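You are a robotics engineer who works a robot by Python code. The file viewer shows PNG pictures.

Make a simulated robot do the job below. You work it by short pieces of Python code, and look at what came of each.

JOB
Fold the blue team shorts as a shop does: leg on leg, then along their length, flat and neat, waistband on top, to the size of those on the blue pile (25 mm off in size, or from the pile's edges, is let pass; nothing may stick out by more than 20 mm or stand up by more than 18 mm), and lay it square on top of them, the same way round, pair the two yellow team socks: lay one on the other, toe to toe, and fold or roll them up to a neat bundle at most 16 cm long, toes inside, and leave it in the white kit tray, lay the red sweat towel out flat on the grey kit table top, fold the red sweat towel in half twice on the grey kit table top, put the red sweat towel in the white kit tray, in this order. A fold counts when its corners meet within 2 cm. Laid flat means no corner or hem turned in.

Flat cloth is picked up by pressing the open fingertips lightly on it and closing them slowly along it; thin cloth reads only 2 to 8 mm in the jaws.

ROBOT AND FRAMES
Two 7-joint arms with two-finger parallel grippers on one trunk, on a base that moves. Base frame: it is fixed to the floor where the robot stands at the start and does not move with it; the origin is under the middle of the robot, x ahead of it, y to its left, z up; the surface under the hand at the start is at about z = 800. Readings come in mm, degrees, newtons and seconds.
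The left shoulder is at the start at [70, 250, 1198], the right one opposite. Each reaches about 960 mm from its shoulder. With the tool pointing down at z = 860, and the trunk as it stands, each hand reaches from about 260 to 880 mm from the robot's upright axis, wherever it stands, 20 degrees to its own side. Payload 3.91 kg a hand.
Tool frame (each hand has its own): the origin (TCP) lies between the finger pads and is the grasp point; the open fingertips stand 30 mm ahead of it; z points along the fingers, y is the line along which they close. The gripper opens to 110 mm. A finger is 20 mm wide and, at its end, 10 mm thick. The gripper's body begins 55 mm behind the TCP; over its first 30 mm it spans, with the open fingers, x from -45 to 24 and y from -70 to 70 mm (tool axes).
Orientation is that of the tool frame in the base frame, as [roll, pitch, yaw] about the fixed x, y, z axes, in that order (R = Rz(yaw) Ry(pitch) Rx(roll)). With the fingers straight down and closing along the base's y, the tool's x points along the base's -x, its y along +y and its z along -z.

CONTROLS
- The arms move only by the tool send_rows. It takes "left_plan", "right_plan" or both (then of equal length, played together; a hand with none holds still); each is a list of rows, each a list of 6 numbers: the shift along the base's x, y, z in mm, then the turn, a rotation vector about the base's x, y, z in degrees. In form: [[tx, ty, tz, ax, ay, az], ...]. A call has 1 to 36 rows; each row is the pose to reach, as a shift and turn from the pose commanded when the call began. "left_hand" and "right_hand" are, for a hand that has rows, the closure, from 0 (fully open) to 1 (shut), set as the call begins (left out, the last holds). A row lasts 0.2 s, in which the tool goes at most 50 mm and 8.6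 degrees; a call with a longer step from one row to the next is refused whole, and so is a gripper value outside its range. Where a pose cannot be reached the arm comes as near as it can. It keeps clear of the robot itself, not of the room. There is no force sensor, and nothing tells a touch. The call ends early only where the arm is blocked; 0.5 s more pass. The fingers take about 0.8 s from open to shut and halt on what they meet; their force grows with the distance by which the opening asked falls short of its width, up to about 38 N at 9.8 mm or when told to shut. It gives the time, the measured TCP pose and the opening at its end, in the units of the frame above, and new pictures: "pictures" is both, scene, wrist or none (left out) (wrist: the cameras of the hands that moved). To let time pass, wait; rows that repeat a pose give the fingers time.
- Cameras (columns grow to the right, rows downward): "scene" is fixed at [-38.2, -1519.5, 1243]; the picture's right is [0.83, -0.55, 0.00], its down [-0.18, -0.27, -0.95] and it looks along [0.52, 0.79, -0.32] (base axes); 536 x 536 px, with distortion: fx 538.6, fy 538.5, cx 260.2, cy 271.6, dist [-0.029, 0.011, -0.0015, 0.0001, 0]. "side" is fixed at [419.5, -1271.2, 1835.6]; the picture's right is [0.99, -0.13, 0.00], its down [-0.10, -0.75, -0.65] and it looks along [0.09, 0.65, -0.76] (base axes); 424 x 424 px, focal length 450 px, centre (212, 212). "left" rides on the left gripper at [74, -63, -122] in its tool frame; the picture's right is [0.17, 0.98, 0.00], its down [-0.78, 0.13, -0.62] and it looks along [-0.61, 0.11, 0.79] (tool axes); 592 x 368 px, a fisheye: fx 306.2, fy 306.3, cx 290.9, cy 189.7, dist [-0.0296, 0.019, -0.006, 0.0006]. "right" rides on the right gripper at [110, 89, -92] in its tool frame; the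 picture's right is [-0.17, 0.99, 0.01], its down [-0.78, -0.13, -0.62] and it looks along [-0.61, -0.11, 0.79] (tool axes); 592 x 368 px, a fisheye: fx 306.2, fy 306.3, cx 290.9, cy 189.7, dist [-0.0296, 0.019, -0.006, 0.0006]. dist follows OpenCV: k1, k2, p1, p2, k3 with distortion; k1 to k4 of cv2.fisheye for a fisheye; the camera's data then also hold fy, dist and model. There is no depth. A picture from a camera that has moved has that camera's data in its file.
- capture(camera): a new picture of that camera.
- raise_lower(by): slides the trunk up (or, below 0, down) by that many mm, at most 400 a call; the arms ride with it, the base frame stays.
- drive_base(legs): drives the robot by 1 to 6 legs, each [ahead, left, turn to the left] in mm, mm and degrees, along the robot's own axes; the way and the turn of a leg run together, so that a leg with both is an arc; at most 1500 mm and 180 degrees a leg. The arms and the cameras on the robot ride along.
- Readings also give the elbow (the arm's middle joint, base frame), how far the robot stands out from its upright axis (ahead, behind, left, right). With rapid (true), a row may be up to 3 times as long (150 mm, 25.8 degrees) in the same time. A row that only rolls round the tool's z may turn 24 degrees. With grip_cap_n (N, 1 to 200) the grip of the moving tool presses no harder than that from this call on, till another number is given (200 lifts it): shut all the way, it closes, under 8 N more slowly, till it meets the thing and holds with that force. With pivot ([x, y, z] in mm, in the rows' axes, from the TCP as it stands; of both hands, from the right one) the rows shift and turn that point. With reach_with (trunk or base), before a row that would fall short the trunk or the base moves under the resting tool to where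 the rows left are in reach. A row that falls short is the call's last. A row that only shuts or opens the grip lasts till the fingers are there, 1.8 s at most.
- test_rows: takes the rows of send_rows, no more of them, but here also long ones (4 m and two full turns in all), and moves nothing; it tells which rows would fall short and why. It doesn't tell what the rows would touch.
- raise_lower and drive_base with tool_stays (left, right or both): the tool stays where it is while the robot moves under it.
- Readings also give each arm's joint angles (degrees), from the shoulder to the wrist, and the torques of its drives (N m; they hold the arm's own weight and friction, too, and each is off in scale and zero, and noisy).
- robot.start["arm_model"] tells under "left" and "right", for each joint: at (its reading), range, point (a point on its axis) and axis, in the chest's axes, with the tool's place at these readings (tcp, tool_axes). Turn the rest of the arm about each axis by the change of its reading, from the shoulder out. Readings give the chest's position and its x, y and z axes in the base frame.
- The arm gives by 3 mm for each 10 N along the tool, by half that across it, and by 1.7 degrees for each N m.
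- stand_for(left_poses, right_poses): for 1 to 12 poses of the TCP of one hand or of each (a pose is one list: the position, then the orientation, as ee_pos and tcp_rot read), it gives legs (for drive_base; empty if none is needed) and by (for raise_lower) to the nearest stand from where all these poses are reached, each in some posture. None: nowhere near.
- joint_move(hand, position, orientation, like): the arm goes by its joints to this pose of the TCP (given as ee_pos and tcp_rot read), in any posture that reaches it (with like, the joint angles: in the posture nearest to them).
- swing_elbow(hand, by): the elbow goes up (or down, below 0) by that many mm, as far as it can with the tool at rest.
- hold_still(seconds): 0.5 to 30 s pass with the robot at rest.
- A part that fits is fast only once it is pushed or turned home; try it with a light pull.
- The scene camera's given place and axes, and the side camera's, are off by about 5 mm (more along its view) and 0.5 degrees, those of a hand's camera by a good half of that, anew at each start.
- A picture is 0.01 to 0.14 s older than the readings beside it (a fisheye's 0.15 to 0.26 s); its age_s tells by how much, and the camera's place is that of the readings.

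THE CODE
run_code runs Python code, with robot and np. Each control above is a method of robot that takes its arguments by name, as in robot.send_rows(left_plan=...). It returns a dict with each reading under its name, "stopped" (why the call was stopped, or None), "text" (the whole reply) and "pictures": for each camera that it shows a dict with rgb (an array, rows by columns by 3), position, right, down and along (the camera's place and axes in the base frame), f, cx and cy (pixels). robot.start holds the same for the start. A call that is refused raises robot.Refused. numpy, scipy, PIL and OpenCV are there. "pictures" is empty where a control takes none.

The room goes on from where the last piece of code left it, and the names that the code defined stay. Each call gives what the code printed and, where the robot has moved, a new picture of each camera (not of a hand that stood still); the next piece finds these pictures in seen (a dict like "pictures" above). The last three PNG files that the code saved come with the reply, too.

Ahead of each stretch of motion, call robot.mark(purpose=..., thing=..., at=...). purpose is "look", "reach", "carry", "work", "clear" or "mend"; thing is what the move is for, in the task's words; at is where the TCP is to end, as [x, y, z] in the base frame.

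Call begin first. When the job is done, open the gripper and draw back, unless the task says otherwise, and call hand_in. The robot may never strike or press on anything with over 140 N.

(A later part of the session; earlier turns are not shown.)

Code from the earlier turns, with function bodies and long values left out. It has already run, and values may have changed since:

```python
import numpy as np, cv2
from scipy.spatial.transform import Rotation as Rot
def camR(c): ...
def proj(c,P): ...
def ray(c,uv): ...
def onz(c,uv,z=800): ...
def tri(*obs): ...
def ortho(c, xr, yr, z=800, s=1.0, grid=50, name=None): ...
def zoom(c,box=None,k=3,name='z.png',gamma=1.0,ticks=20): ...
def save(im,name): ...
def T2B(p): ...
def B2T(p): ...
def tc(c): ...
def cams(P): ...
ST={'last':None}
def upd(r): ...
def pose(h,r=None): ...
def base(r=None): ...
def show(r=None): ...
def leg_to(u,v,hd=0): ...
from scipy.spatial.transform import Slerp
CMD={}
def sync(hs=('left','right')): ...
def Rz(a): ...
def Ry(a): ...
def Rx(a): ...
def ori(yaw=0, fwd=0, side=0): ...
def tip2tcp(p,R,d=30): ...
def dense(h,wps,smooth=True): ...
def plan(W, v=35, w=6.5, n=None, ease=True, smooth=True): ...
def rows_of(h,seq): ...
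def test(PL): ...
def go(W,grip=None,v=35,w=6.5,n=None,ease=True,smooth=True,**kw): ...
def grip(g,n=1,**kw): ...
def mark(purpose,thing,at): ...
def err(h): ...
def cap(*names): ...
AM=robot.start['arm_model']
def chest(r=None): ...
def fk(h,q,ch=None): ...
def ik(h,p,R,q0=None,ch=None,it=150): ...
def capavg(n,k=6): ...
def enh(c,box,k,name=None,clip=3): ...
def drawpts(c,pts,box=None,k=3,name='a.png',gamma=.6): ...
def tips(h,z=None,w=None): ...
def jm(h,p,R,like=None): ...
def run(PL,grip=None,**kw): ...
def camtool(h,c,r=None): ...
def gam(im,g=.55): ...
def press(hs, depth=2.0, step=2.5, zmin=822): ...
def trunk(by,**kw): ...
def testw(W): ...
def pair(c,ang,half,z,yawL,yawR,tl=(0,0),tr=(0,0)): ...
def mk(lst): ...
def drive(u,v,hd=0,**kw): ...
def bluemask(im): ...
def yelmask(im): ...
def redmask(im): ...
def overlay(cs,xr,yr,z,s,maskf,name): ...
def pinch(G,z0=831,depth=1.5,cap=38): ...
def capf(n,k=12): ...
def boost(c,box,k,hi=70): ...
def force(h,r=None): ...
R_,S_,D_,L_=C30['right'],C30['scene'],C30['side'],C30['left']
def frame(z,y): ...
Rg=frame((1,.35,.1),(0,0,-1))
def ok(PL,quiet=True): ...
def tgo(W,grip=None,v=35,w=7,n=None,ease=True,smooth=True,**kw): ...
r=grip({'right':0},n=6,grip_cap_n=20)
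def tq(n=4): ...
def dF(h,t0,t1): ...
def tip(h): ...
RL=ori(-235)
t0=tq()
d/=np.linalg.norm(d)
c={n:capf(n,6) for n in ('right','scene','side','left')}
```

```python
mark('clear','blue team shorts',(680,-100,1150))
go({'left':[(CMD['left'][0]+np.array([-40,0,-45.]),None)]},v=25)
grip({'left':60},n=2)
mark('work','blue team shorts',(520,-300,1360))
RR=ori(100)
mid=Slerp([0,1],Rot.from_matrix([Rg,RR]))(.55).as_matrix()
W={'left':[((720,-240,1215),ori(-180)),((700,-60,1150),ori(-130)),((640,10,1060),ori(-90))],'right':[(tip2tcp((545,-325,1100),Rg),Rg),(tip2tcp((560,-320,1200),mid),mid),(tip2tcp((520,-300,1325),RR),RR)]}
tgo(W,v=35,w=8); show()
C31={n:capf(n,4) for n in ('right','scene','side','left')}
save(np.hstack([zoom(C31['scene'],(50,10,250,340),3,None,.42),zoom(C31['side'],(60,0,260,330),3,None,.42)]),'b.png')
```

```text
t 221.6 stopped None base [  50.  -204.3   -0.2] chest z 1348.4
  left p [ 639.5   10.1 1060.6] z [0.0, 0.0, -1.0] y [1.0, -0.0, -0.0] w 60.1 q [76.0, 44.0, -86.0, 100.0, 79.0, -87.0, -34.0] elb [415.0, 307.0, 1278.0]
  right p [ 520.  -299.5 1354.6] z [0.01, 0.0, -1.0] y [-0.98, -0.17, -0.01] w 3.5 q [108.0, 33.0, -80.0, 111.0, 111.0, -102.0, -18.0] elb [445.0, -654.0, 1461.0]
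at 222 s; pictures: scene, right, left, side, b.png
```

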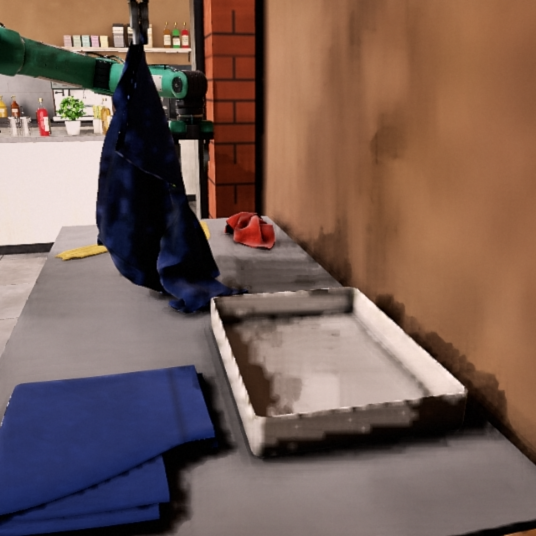

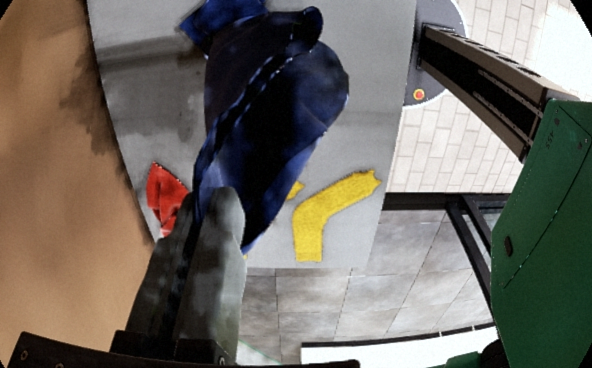

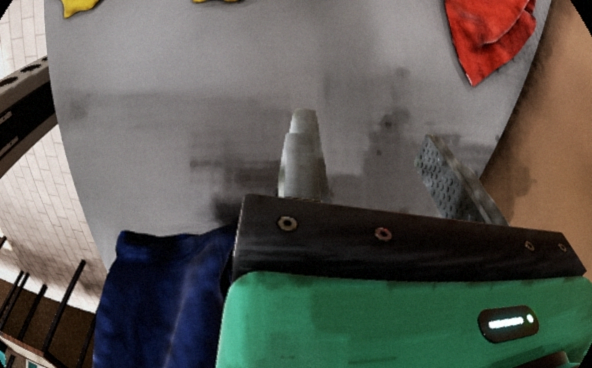

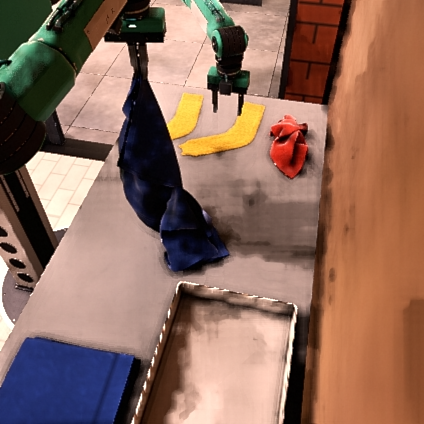

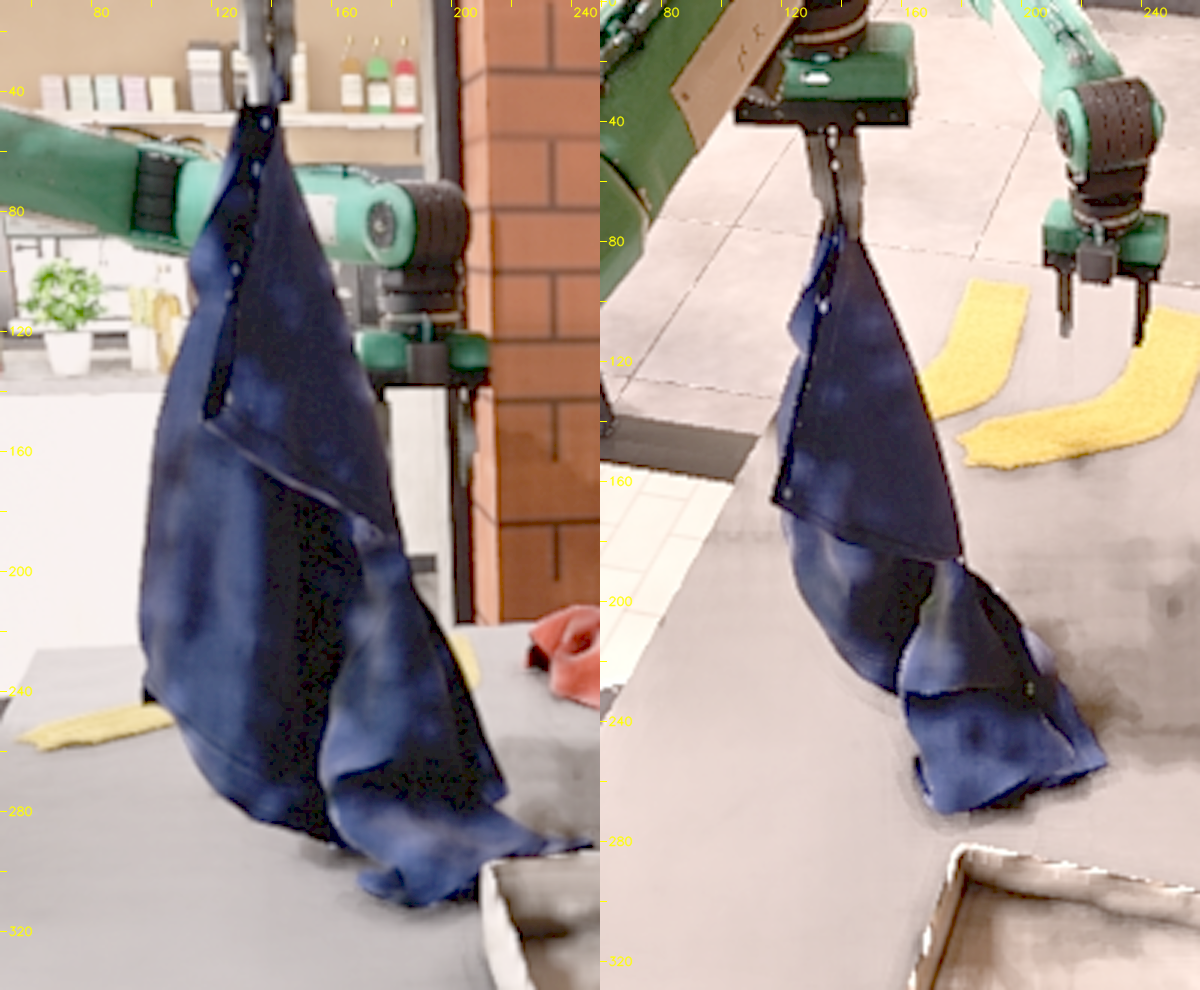

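```python
zoom(C31['left'],(80,190,260,368),5,'a.png',.4)
zoom(C31['scene'],(80,200,180,300),9,'b.png',.4,10)
print(tri((C31['scene'],(97,243)),(C31['left'],(120,233))))
```

```text
(array([ 402. , -230.4,  918.1]), [2.0, 2.0])
at 222 s; pictures: a.png, b.png
```

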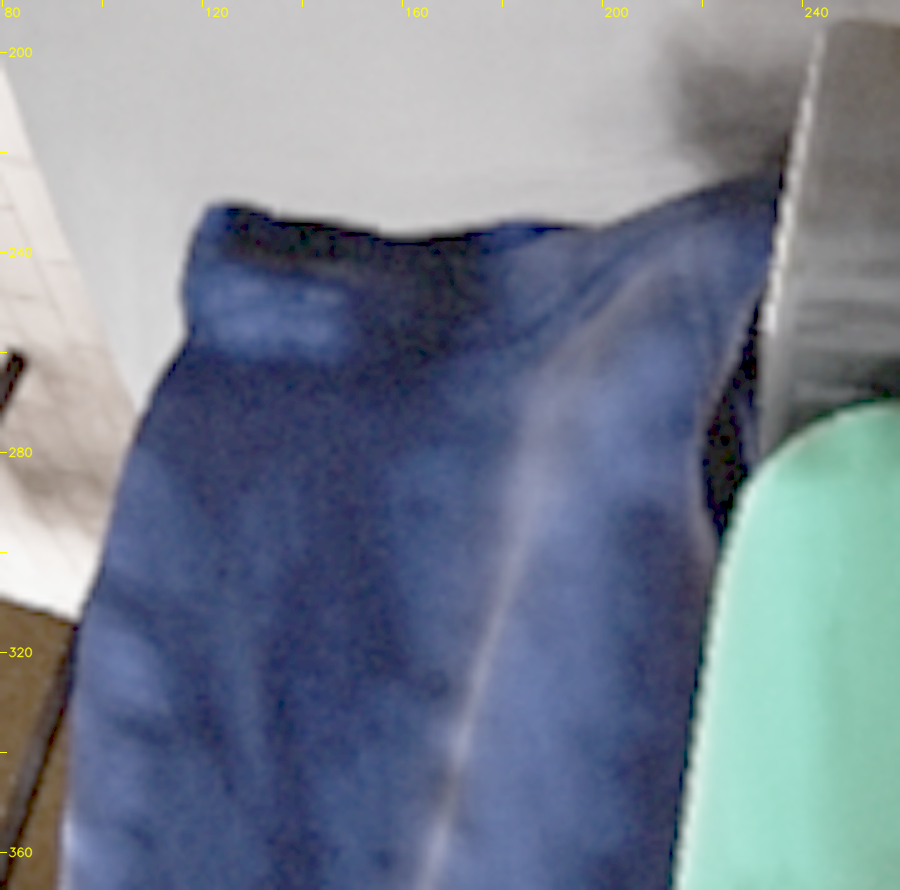

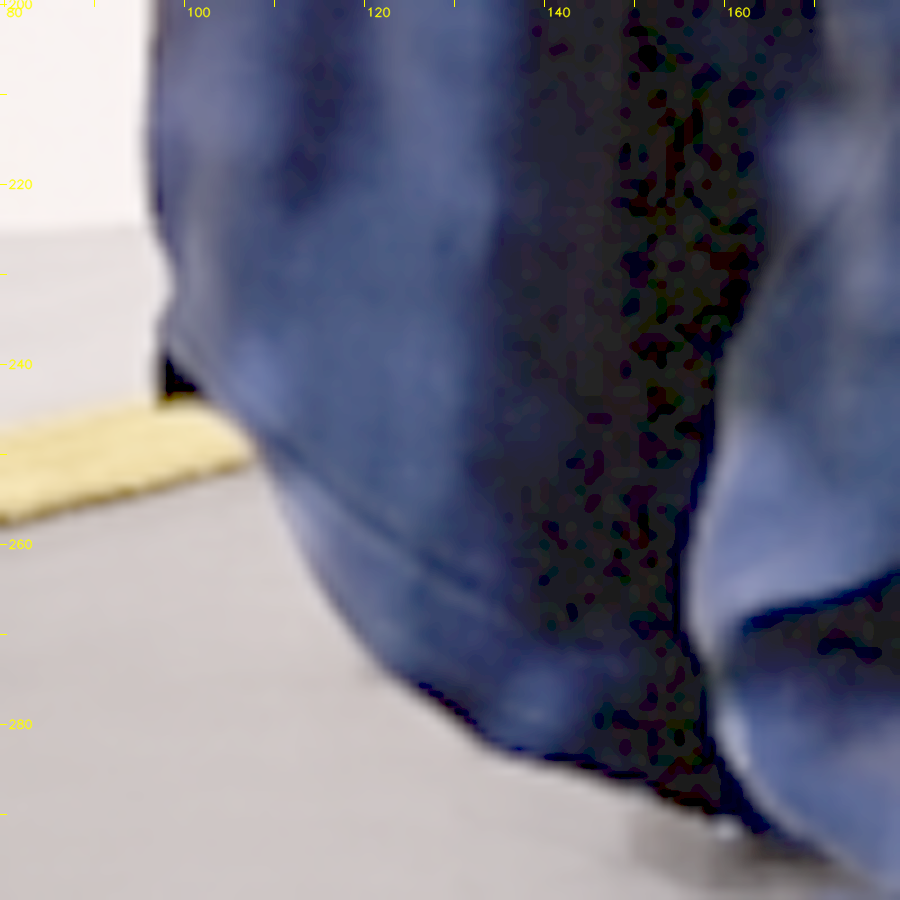

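```python
show()
import inspect
cap('scene','side','left','right')
import os
print(os.getcwd(), os.listdir('.'))
```

```text
t 221.6 stopped None base [  50.  -204.3   -0.2] chest z 1348.4
  left p [ 639.5   10.1 1060.6] z [0.0, 0.0, -1.0] y [1.0, -0.0, -0.0] w 60.1 q [76.0, 44.0, -86.0, 100.0, 79.0, -87.0, -34.0] elb [415.0, 307.0, 1278.0]
  right p [ 520.  -299.5 1354.6] z [0.01, 0.0, -1.0] y [-0.98, -0.17, -0.01] w 3.5 q [108.0, 33.0, -80.0, 111.0, 111.0, -102.0, -18.0] elb [445.0, -654.0, 1461.0]
/workdir/runs/start0 ['now.json', '.link', '.new', 'a.png', '.mark', 'c.png', '.shown', 'lib.py', 'printed.txt', 'pics', 'b.png']
at 226 s; pictures: none, as the robot has not moved
```

```python
C={n:capavg(n,4) for n in ('scene','side','left','right')}
zoom(C['scene'],None,2,'a.png',0.8)
zoom(C['side'],None,2,'b.png',0.8)
zoom(C['left'],None,2,'c.png',0.6)
```

```text
at 227 s; pictures: a.png, b.png, c.png
```

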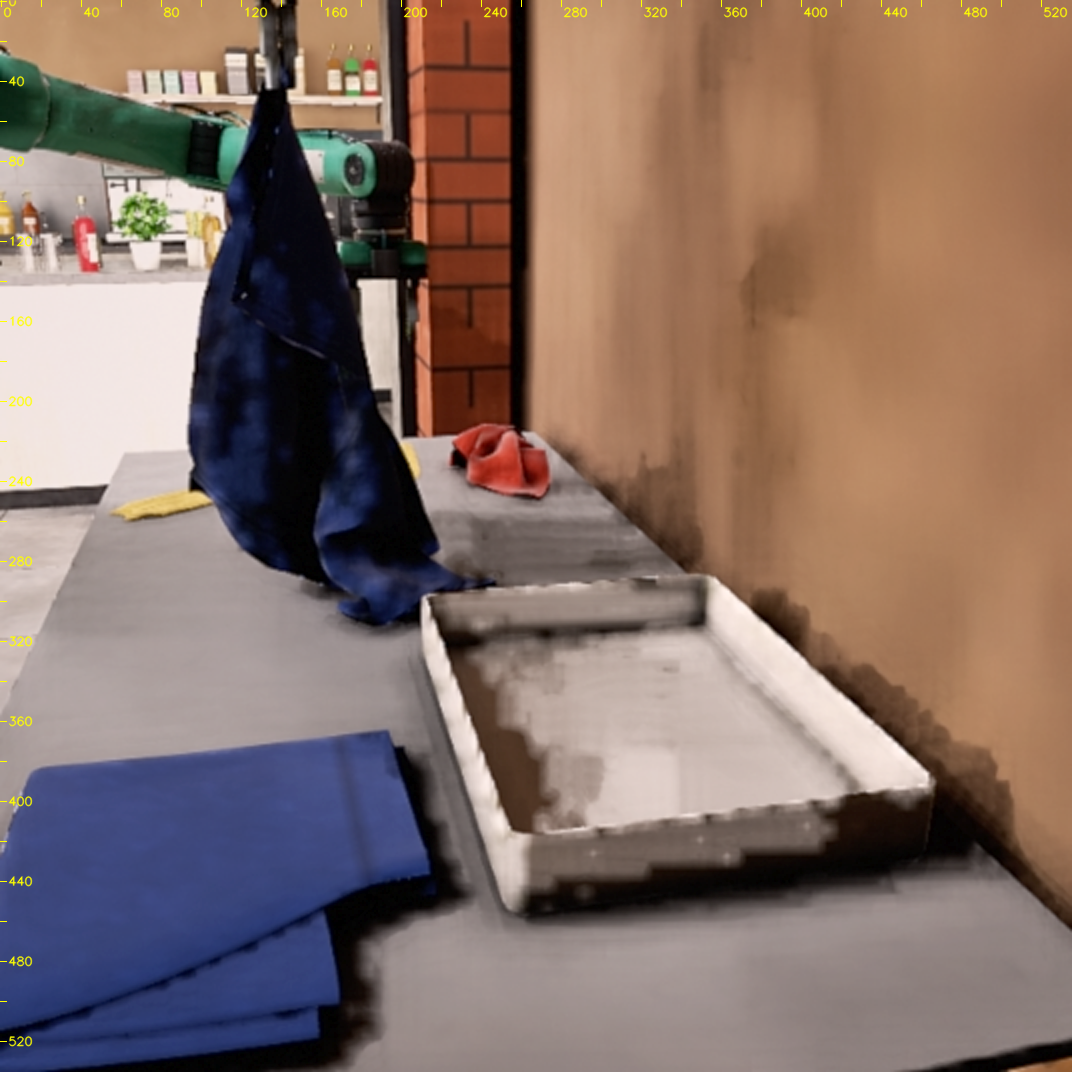

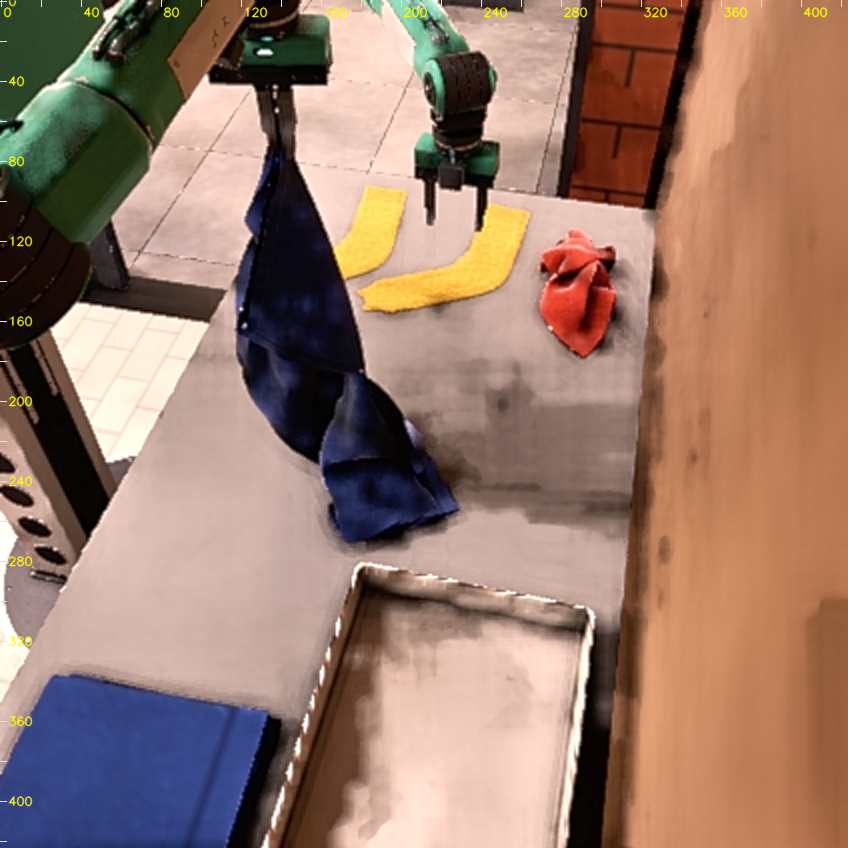

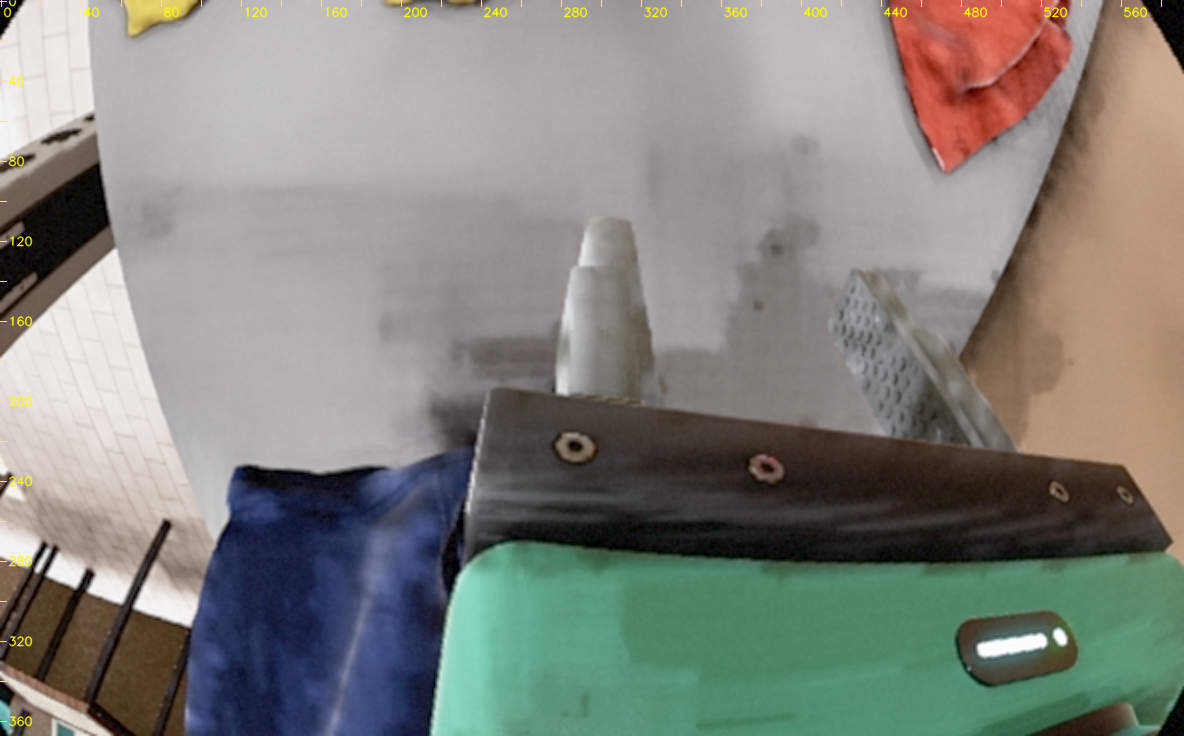

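```python
zoom(C['scene'],(70,170,230,330),6,'a.png',0.45,10)
zoom(C['left'],(70,200,270,368),5,'b.png',0.45,10)
zoom(C['right'],None,2,'c.png',0.5)
for n in C: print(n,proj(C[n],np.array([[402,-230,918.],[520,-300,1325]])).round(1), C[n].get('position'))
```

```text
scene [[ 97.9 243.4]
 [139.7  45. ]] [  491.3 -1438.4  1243. ]
side [[127.1 184. ]
 [141.9  76.5]] [  834.5 -1046.7  1835.6]
left [[118.7 233. ]
 [160.5 564.4]] [ 588.8   79.5 1173. ]
right [[341.5  82.8]
 [218.7 205.4]] [ 483.6 -395.1 1433.8]
at 227 s; pictures: a.png, b.png, c.png
```

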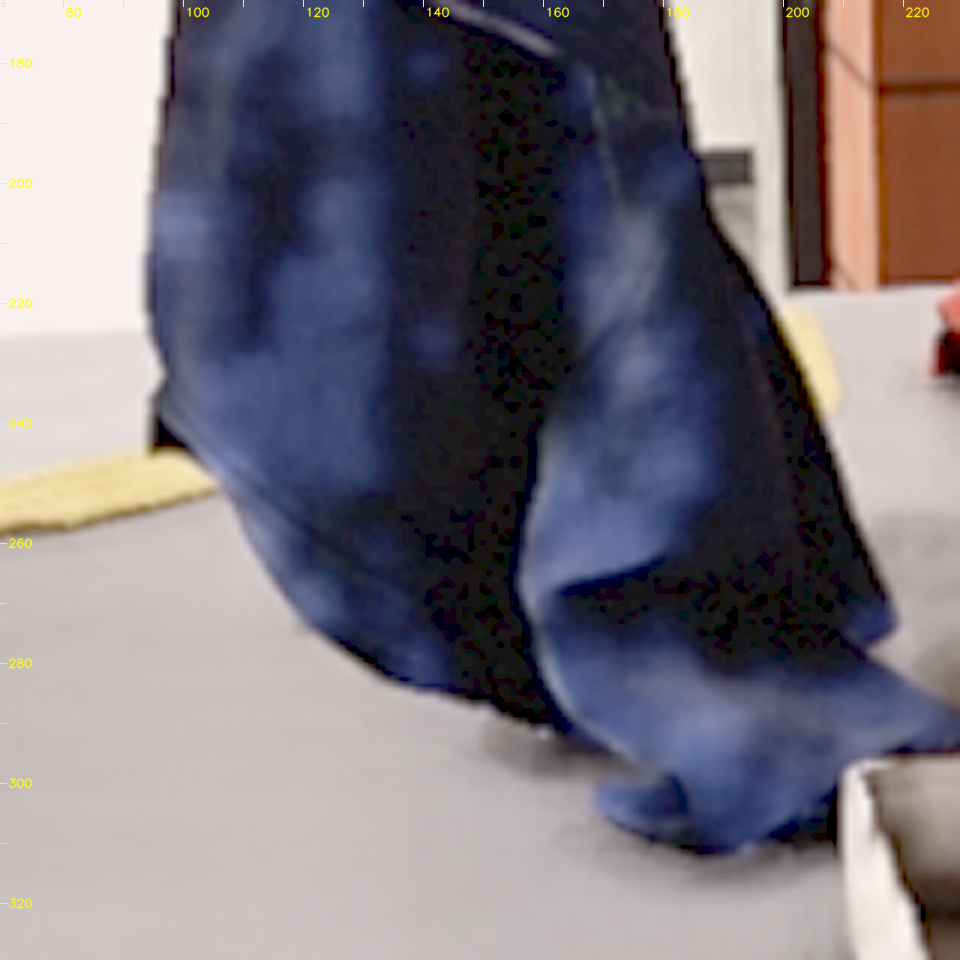

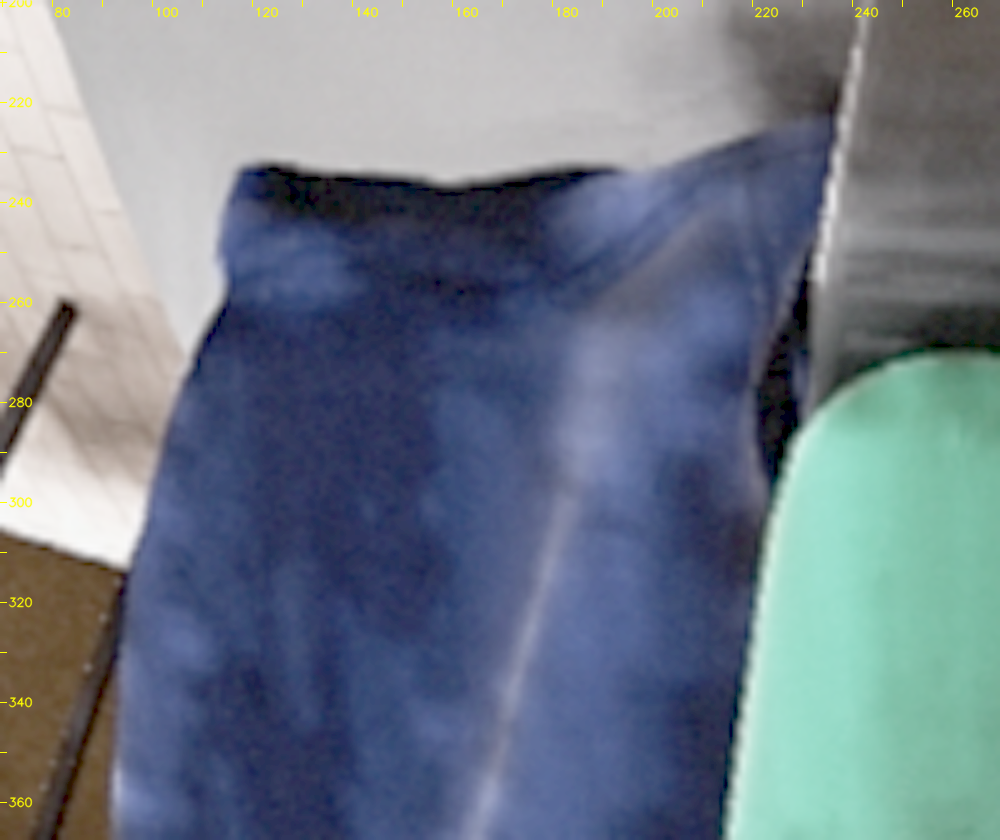

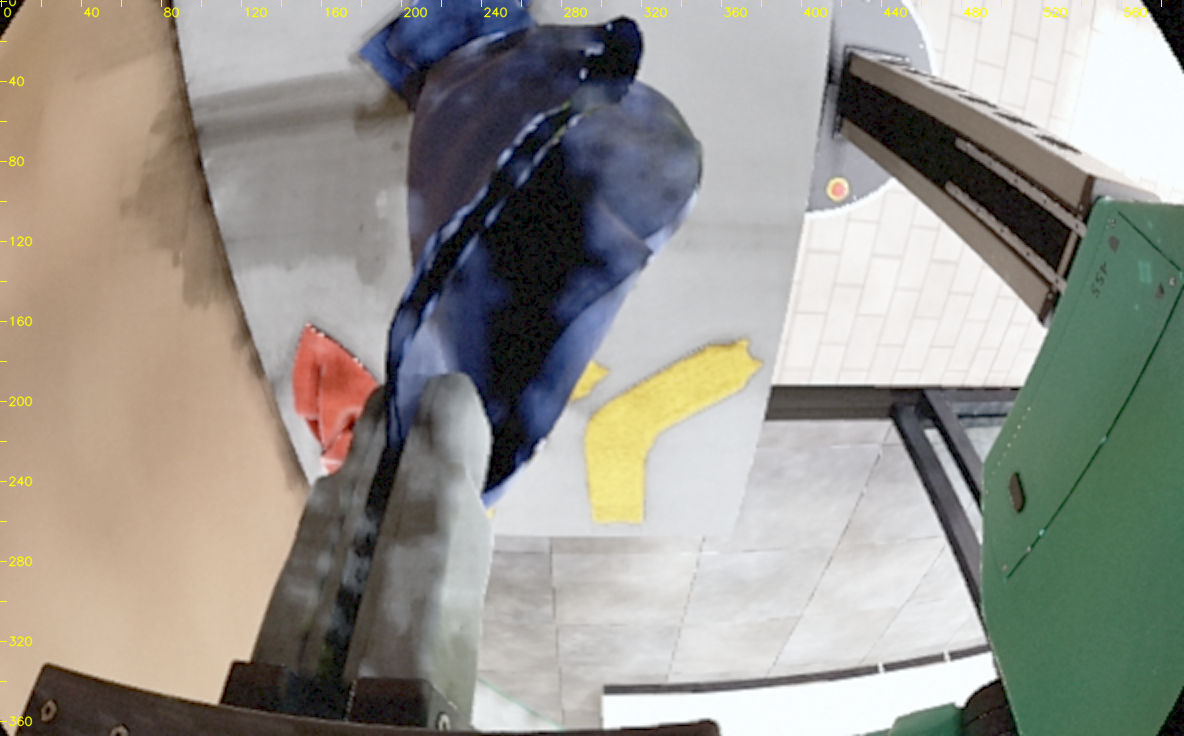

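```python
def curve(pts,n=200):
    pts=np.array(pts,float); s=np.r_[0,np.cumsum(np.linalg.norm(np.diff(pts,axis=0),axis=1))]; t=np.linspace(0,s[-1],n)
    return np.stack([np.interp(t,s,pts[:,i]) for i in range(2)],1)
def match(c1,pts1,c2,pts2,dz=0):
    cv=curve(pts2); out=[]
    for p in pts1:
        o=np.array(c1['position']); d=ray(c1,np.array(p,float)); d=np.ravel(d)[-3:]
        ts=np.linspace(100,1800,1700); P=o+ts[:,None]*d/np.linalg.norm(d); uv=proj(c2,P+np.array([0,0,dz]))
        D=np.linalg.norm(uv[:,None]-cv[None],axis=2).min(1); i=D.argmin(); out.append(np.r_[P[i],D[i]])
    return np.array(out)
print(ray(C['left'],np.array([118,233.])))
sc=[(95,244),(100,245),(105,251),(112,263),(122,275),(135,283),(150,287),(165,294)]
print(match(C['left'],[(118,233),(130,234),(140,235),(160,237),(180,234),(195,233),(215,227),(237,223)],C['scene'],sc,dz=5).round(0))
sc2=[(95,244),(95,235),(97,230),(94,215),(96,190),(99,165),(105,130),(115,95)]
print(match(C['left'],[(118,233),(113,248),(115,260),(105,280),(98,300),(93,330),(92,360)],C['scene'],sc2,dz=5).round(0))
```

```text
[[-0.4 -0.7 -0.6]]
[[ 397. -236.  913.    0.]
 [ 412. -243.  905.    0.]
 [ 422. -256.  892.    0.]
 [ 442. -284.  866.    0.]
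 [ 469. -295.  842.    0.]
 [ 492. -299.  831.    0.]
 [ 524. -295.  815.    0.]
 [ 560. -291.  802.    9.]]
[[ 397. -237.  913.    1.]
 [ 402. -235.  942.    0.]
 [ 404. -250.  950.    0.]
 [ 402. -251.  984.    0.]
 [ 408. -245. 1019.    0.]
 [ 415. -246. 1059.    0.]
 [ 424. -252. 1095.    0.]]
at 227 s; pictures: none, as the robot has not moved
```

```python
Wc=np.array([397,-236,911.])
for el in (25,35,45):
  for az in (-35,):
    a=np.array([np.cos(np.radians(az))*np.cos(np.radians(el)),np.sin(np.radians(az))*np.cos(np.radians(el)),-np.sin(np.radians(el))])
    n=np.array([-np.sin(np.radians(az)),np.cos(np.radians(az)),0])
    for sg in (1,-1):
        R=frame(a,sg*n); t=Wc+np.array([np.cos(np.radians(az)),np.sin(np.radians(az)),0])*22+np.array([0,0,8])
        p=tip2tcp(t,R); pre=p-70*a
        q,e1,e2,pts=ik('left',p,R); q2,f1,f2,_=ik('left',pre,R,q)
        print(el,az,sg,'x',R[:,0].round(2),q.round(0),round(e1,1),'| pre',q2.round(0),round(f1,1), 'rot',np.degrees(Rot.from_matrix(R@CMD['left'][1].T).magnitude()).round(0))
print(AM['left']['range'])
```

```text
25 -35 1 x [-0.3  0.2 -0.9] [  6.  29. -73. 123. -37. -51.  58.] 0.0 | pre [ -3.  35. -72. 132. -42. -52.  56.] 0.0 rot 83.0
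25 -35 -1 x [ 0.3 -0.2  0.9] [  25.   31.  -94.  123.  -38.  -63. -105.] 0.0 | pre [  14.   37.  -89.  132.  -44.  -62. -111.] 0.0 rot 134.0
35 -35 1 x [-0.5  0.3 -0.8] [ 13.  28. -77. 126. -23. -64.  53.] 0.0 | pre [  3.  31. -73. 136. -26. -66.  46.] 0.0 rot 76.0
35 -35 -1 x [ 0.5 -0.3  0.8] [  32.   29.  -96.  126.  -22.  -70. -109.] 0.0 | pre [  23.   34.  -92.  136.  -26.  -75. -116.] 0.0 rot 132.0
45 -35 1 x [-0.6  0.4 -0.7] [ 21.  26. -80. 127.  -9. -75.  52.] 0.0 | pre [  9.  26. -71. 138. -12. -81.  41.] 0.0 rot 70.0
45 -35 -1 x [ 0.6 -0.4  0.7] [  39.   26.  -98.  127.   -6.  -77. -110.] 0.0 | pre [  34.   29.  -94.  138.   -8.  -86. -115.] 0.0 rot 129.0
[[-66.0, 170.0], [-23.0, 147.0], [-147.0, 147.0], [2.0, 144.0], [-164.0, 164.0], [-115.0, 115.0], [-172.0, 172.0]]
at 227 s; pictures: none, as the robot has not moved
```

```python
el,az=25,-35
ah=np.array([np.cos(np.radians(az)),np.sin(np.radians(az)),0]); a=ah*np.cos(np.radians(el))+np.array([0,0,-np.sin(np.radians(el))])
n=np.array([-ah[1],ah[0],0]); RW=frame(a,n)
tW=Wc+ah*22+np.array([0,0,10]); pW=tip2tcp(tW,RW); pre=pW-60*a
Rm=Slerp([0,1],Rot.from_matrix([CMD['left'][1],RW]))(0.7).as_matrix()
mark('reach','blue team shorts (waist corner)',pW)
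tgo({'left':[(np.array([400,-90,1010.]),Rm),(pre,RW)]},grip={'left':60})
show()
C={n:capavg(n,4) for n in ('scene','side','left')}
drawpts(C['scene'],np.vstack([tips('left'),[Wc]]),(20,150,230,330),5,'a.png',0.5)
drawpts(C['left'],np.vstack([tips('left'),[Wc,tW]]),None,2,'c.png',0.5)
```

```text
t 229.8 stopped None base [  50.  -204.3   -0.2] chest z 1349.1
  left p [ 347.5 -202.9  959.3] z [0.74, -0.52, -0.42] y [0.57, 0.82, 0.0] w 60.1 q [8.0, 36.0, -83.0, 132.0, -43.0, -58.0, 64.0] elb [171.0, 265.0, 1018.0]
  right p [ 519.5 -299.9 1354.2] z [0.01, 0.0, -1.0] y [-0.98, -0.17, -0.01] w 3.5 q [108.0, 33.0, -80.0, 111.0, 111.0, -102.0, -18.0] elb [445.0, -654.0, 1461.0]
at 230 s; pictures: scene, left, side, a.png, c.png
```

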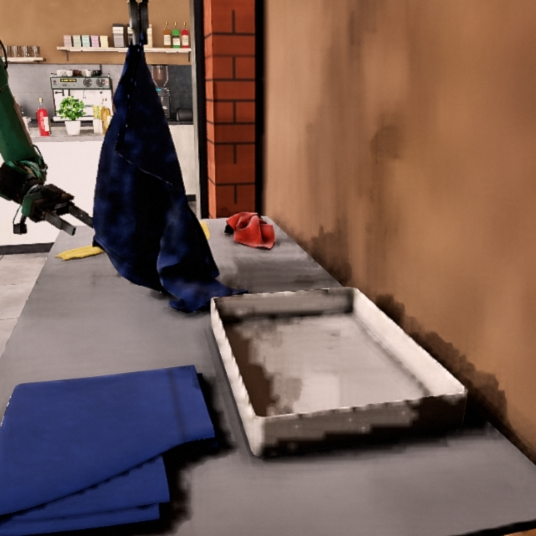

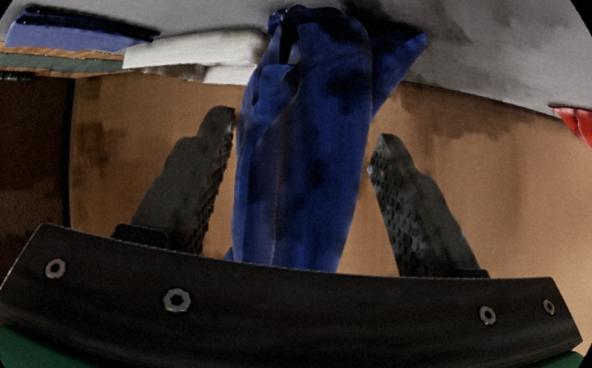

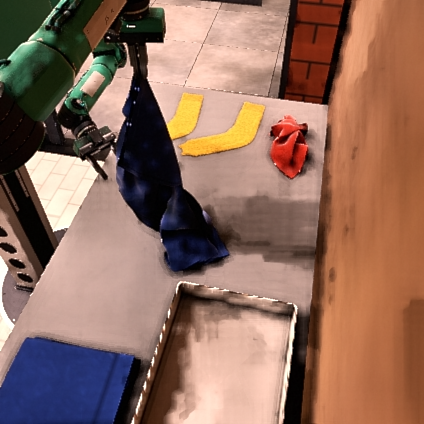

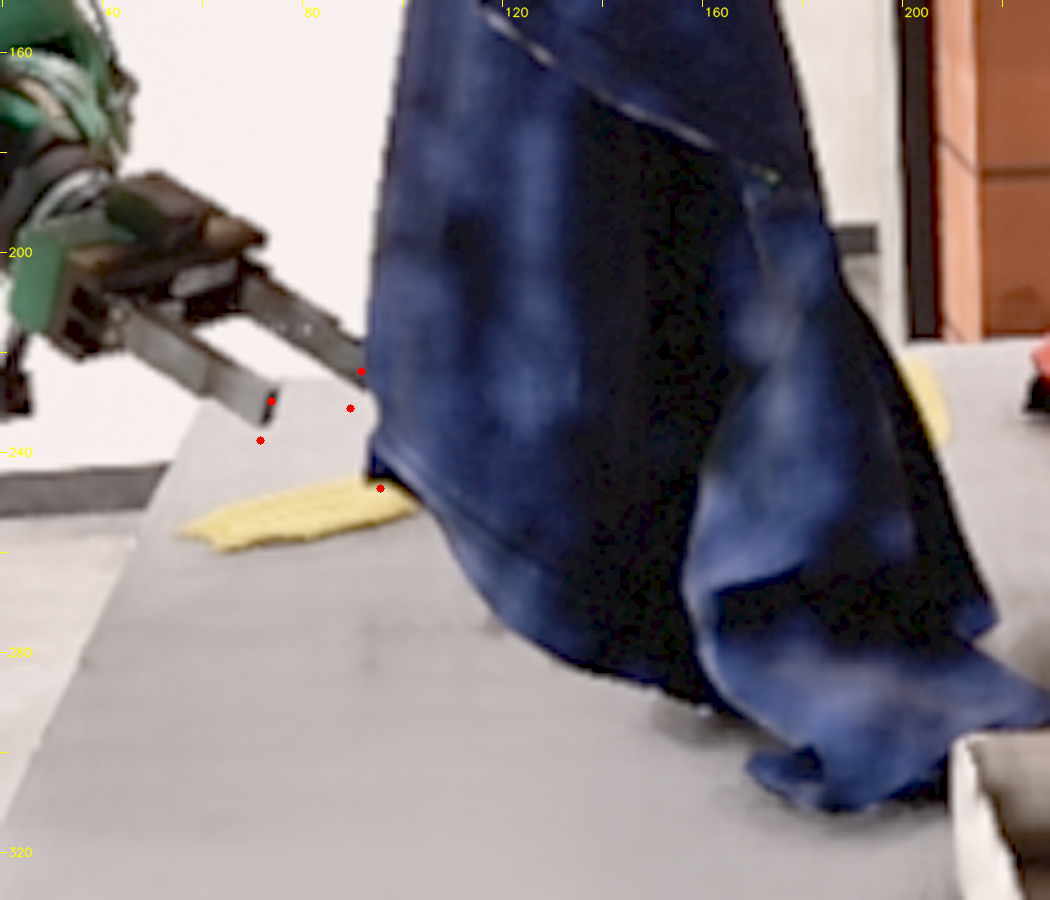

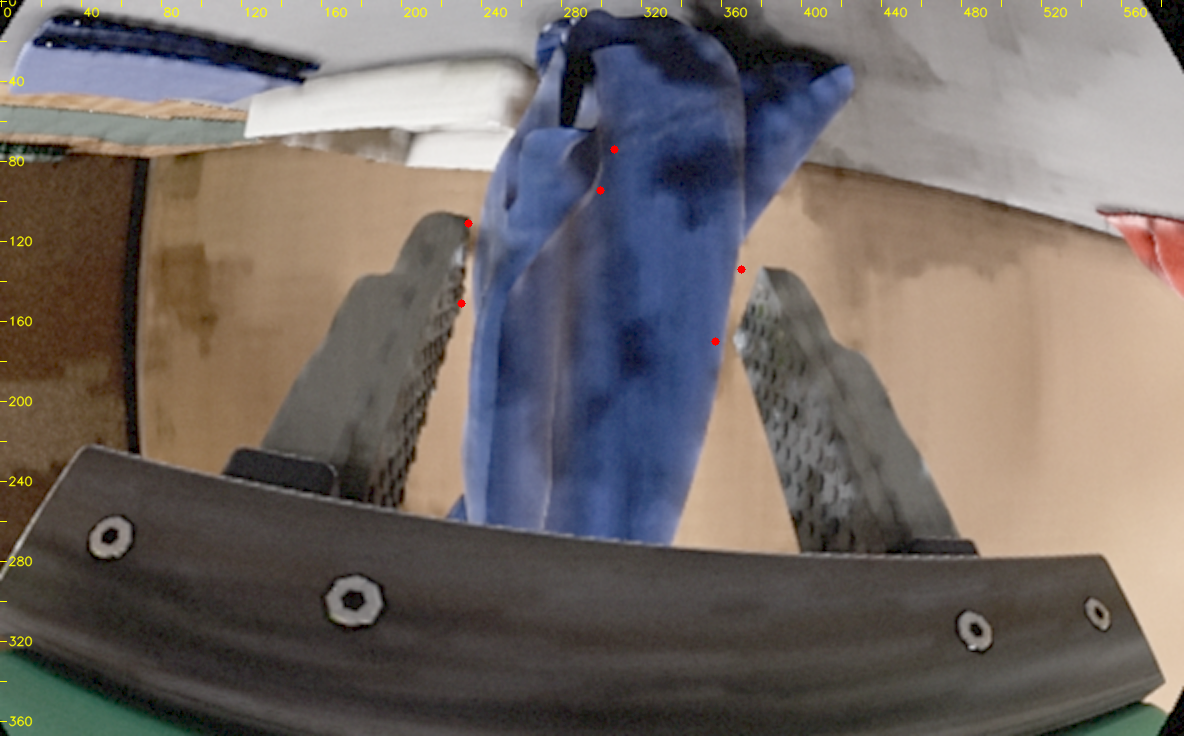

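```python
C['left']=capavg('left',8)
drawpts(C['left'],np.vstack([[Wc,tW]]),(200,0,400,200),5,'c.png',0.55)
Cl=C['left']
for uv in [(296,64),(264,64),(300,82),(256,100),(283,78),(255,140)]:
    print(uv, tri((C['scene'],(93.5,246)),(Cl,uv)))
```

```text
(296, 64) (array([ 391.1, -238.1,  910.8]), [4.2, 4.2])
(264, 64) (array([ 391.5, -257.8,  913.8]), [6.8, 6.8])
(300, 82) (array([ 393. , -237.4,  915.5]), [0.9, 0.9])
(256, 100) (array([ 396.1, -268.2,  925.9]), [2.9, 2.9])
(283, 78) (array([ 393.1, -247.5,  916.1]), [1.4, 1.4])
(255, 140) (array([ 397.4, -269.2,  938.5]), [14.8, 14.8])
at 230 s; pictures: c.png
```

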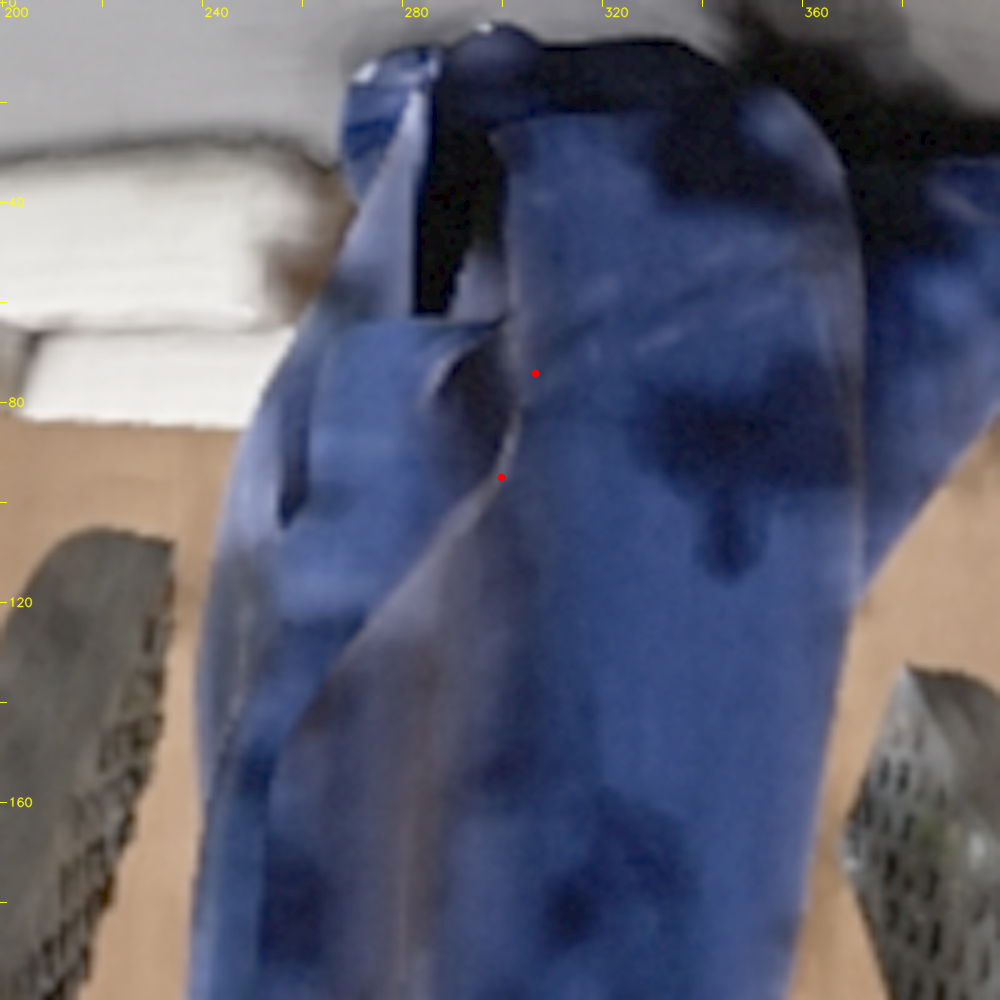

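```python
E=np.array([[397,-236,913],[412,-243,905],[422,-256,892],[442,-284,866],[469,-295,842],[492,-299,831.]])
print(proj(Cl,E).round(0), Cl['position'])
print(sorted(os.listdir('pics'))[-12:])
sc=[(93.5,246),(100,248),(105,252),(112,263),(122,275),(135,283),(150,287),(165,294)]
print(match(Cl,[(300,64),(290,64),(280,64),(270,64),(264,64),(266,55),(275,35),(283,18)],C['scene'],sc,dz=5).round(0))
zoom(capavg('scene',8),(80,210,140,280),12,'a.png',0.4,10)
```

```text
[[306.  78.]
 [310.  69.]
 [302.  53.]
 [288.  28.]
 [298.  14.]
 [308.  13.]] [ 251.4 -153.3  938.8]
['860_left.json', '860_left.png', '861_left.json', '861_left.png', '862_left.json', '862_left.png', '863_left.json', '863_left.png', '864_left.json', '864_left.png', '865_left.json', '865_left.png']
[[ 414. -251.  901.    0.]
 [ 417. -261.  901.    0.]
 [ 419. -270.  901.    0.]
 [ 421. -280.  900.    0.]
 [ 423. -286.  900.    0.]
 [ 427. -289.  892.    0.]
 [ 440. -294.  872.    0.]
 [ 476. -315.  842.    1.]]
at 230 s; pictures: a.png
```

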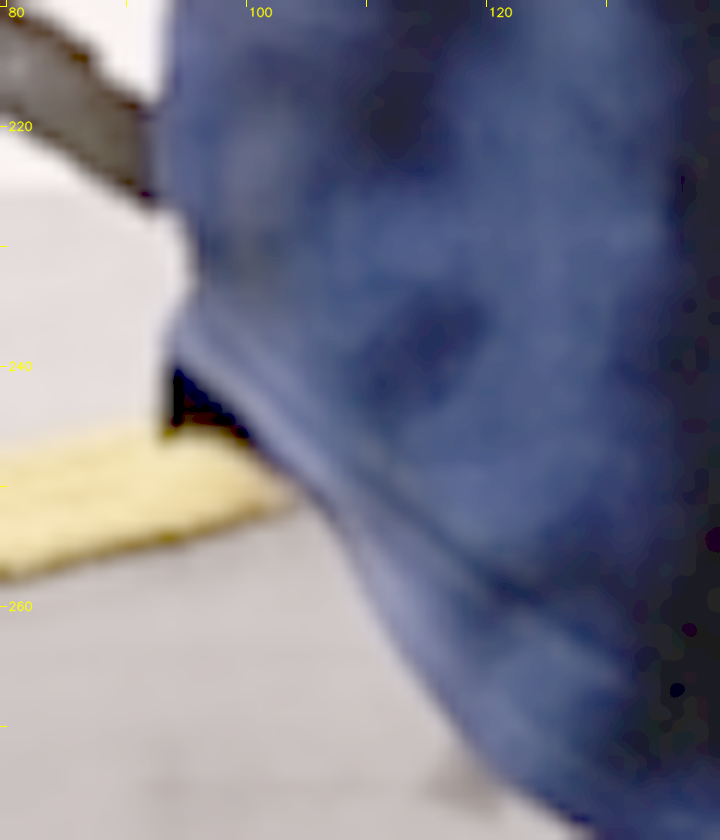

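```python
tW=np.array([394,-250,927.])+25*a; pW=tip2tcp(tW,RW)
mid=pW-30*a
tgo({'left':[(mid,RW),(pW,RW)]},v=25)
c0=capavg('left',3); drawpts(c0,tips('left'),None,2,'b.png',0.5)
r=grip({'left':0},n=6,grip_cap_n=25); show()
C={n:capavg(n,4) for n in ('scene','left')}
drawpts(C['scene'],np.vstack([tips('left')]),(20,150,230,330),5,'a.png',0.5)
zoom(C['left'],None,2,'c.png',0.5)
```

```text
t 235.0 stopped None base [  50.  -204.3   -0.2] chest z 1348.6
  left p [ 390.3 -247.5  929.9] z [0.74, -0.52, -0.43] y [0.57, 0.82, -0.0] w 3.5 q [12.0, 28.0, -81.0, 122.0, -38.0, -56.0, 64.0] elb [199.0, 219.0, 996.0]
  right p [ 519.5 -300.  1354.6] z [0.01, 0.0, -1.0] y [-0.98, -0.17, -0.01] w 3.5 q [108.0, 33.0, -80.0, 111.0, 111.0, -102.0, -18.0] elb [445.0, -654.0, 1461.0]
at 235 s; pictures: scene, left, side, b.png, a.png, c.png
```

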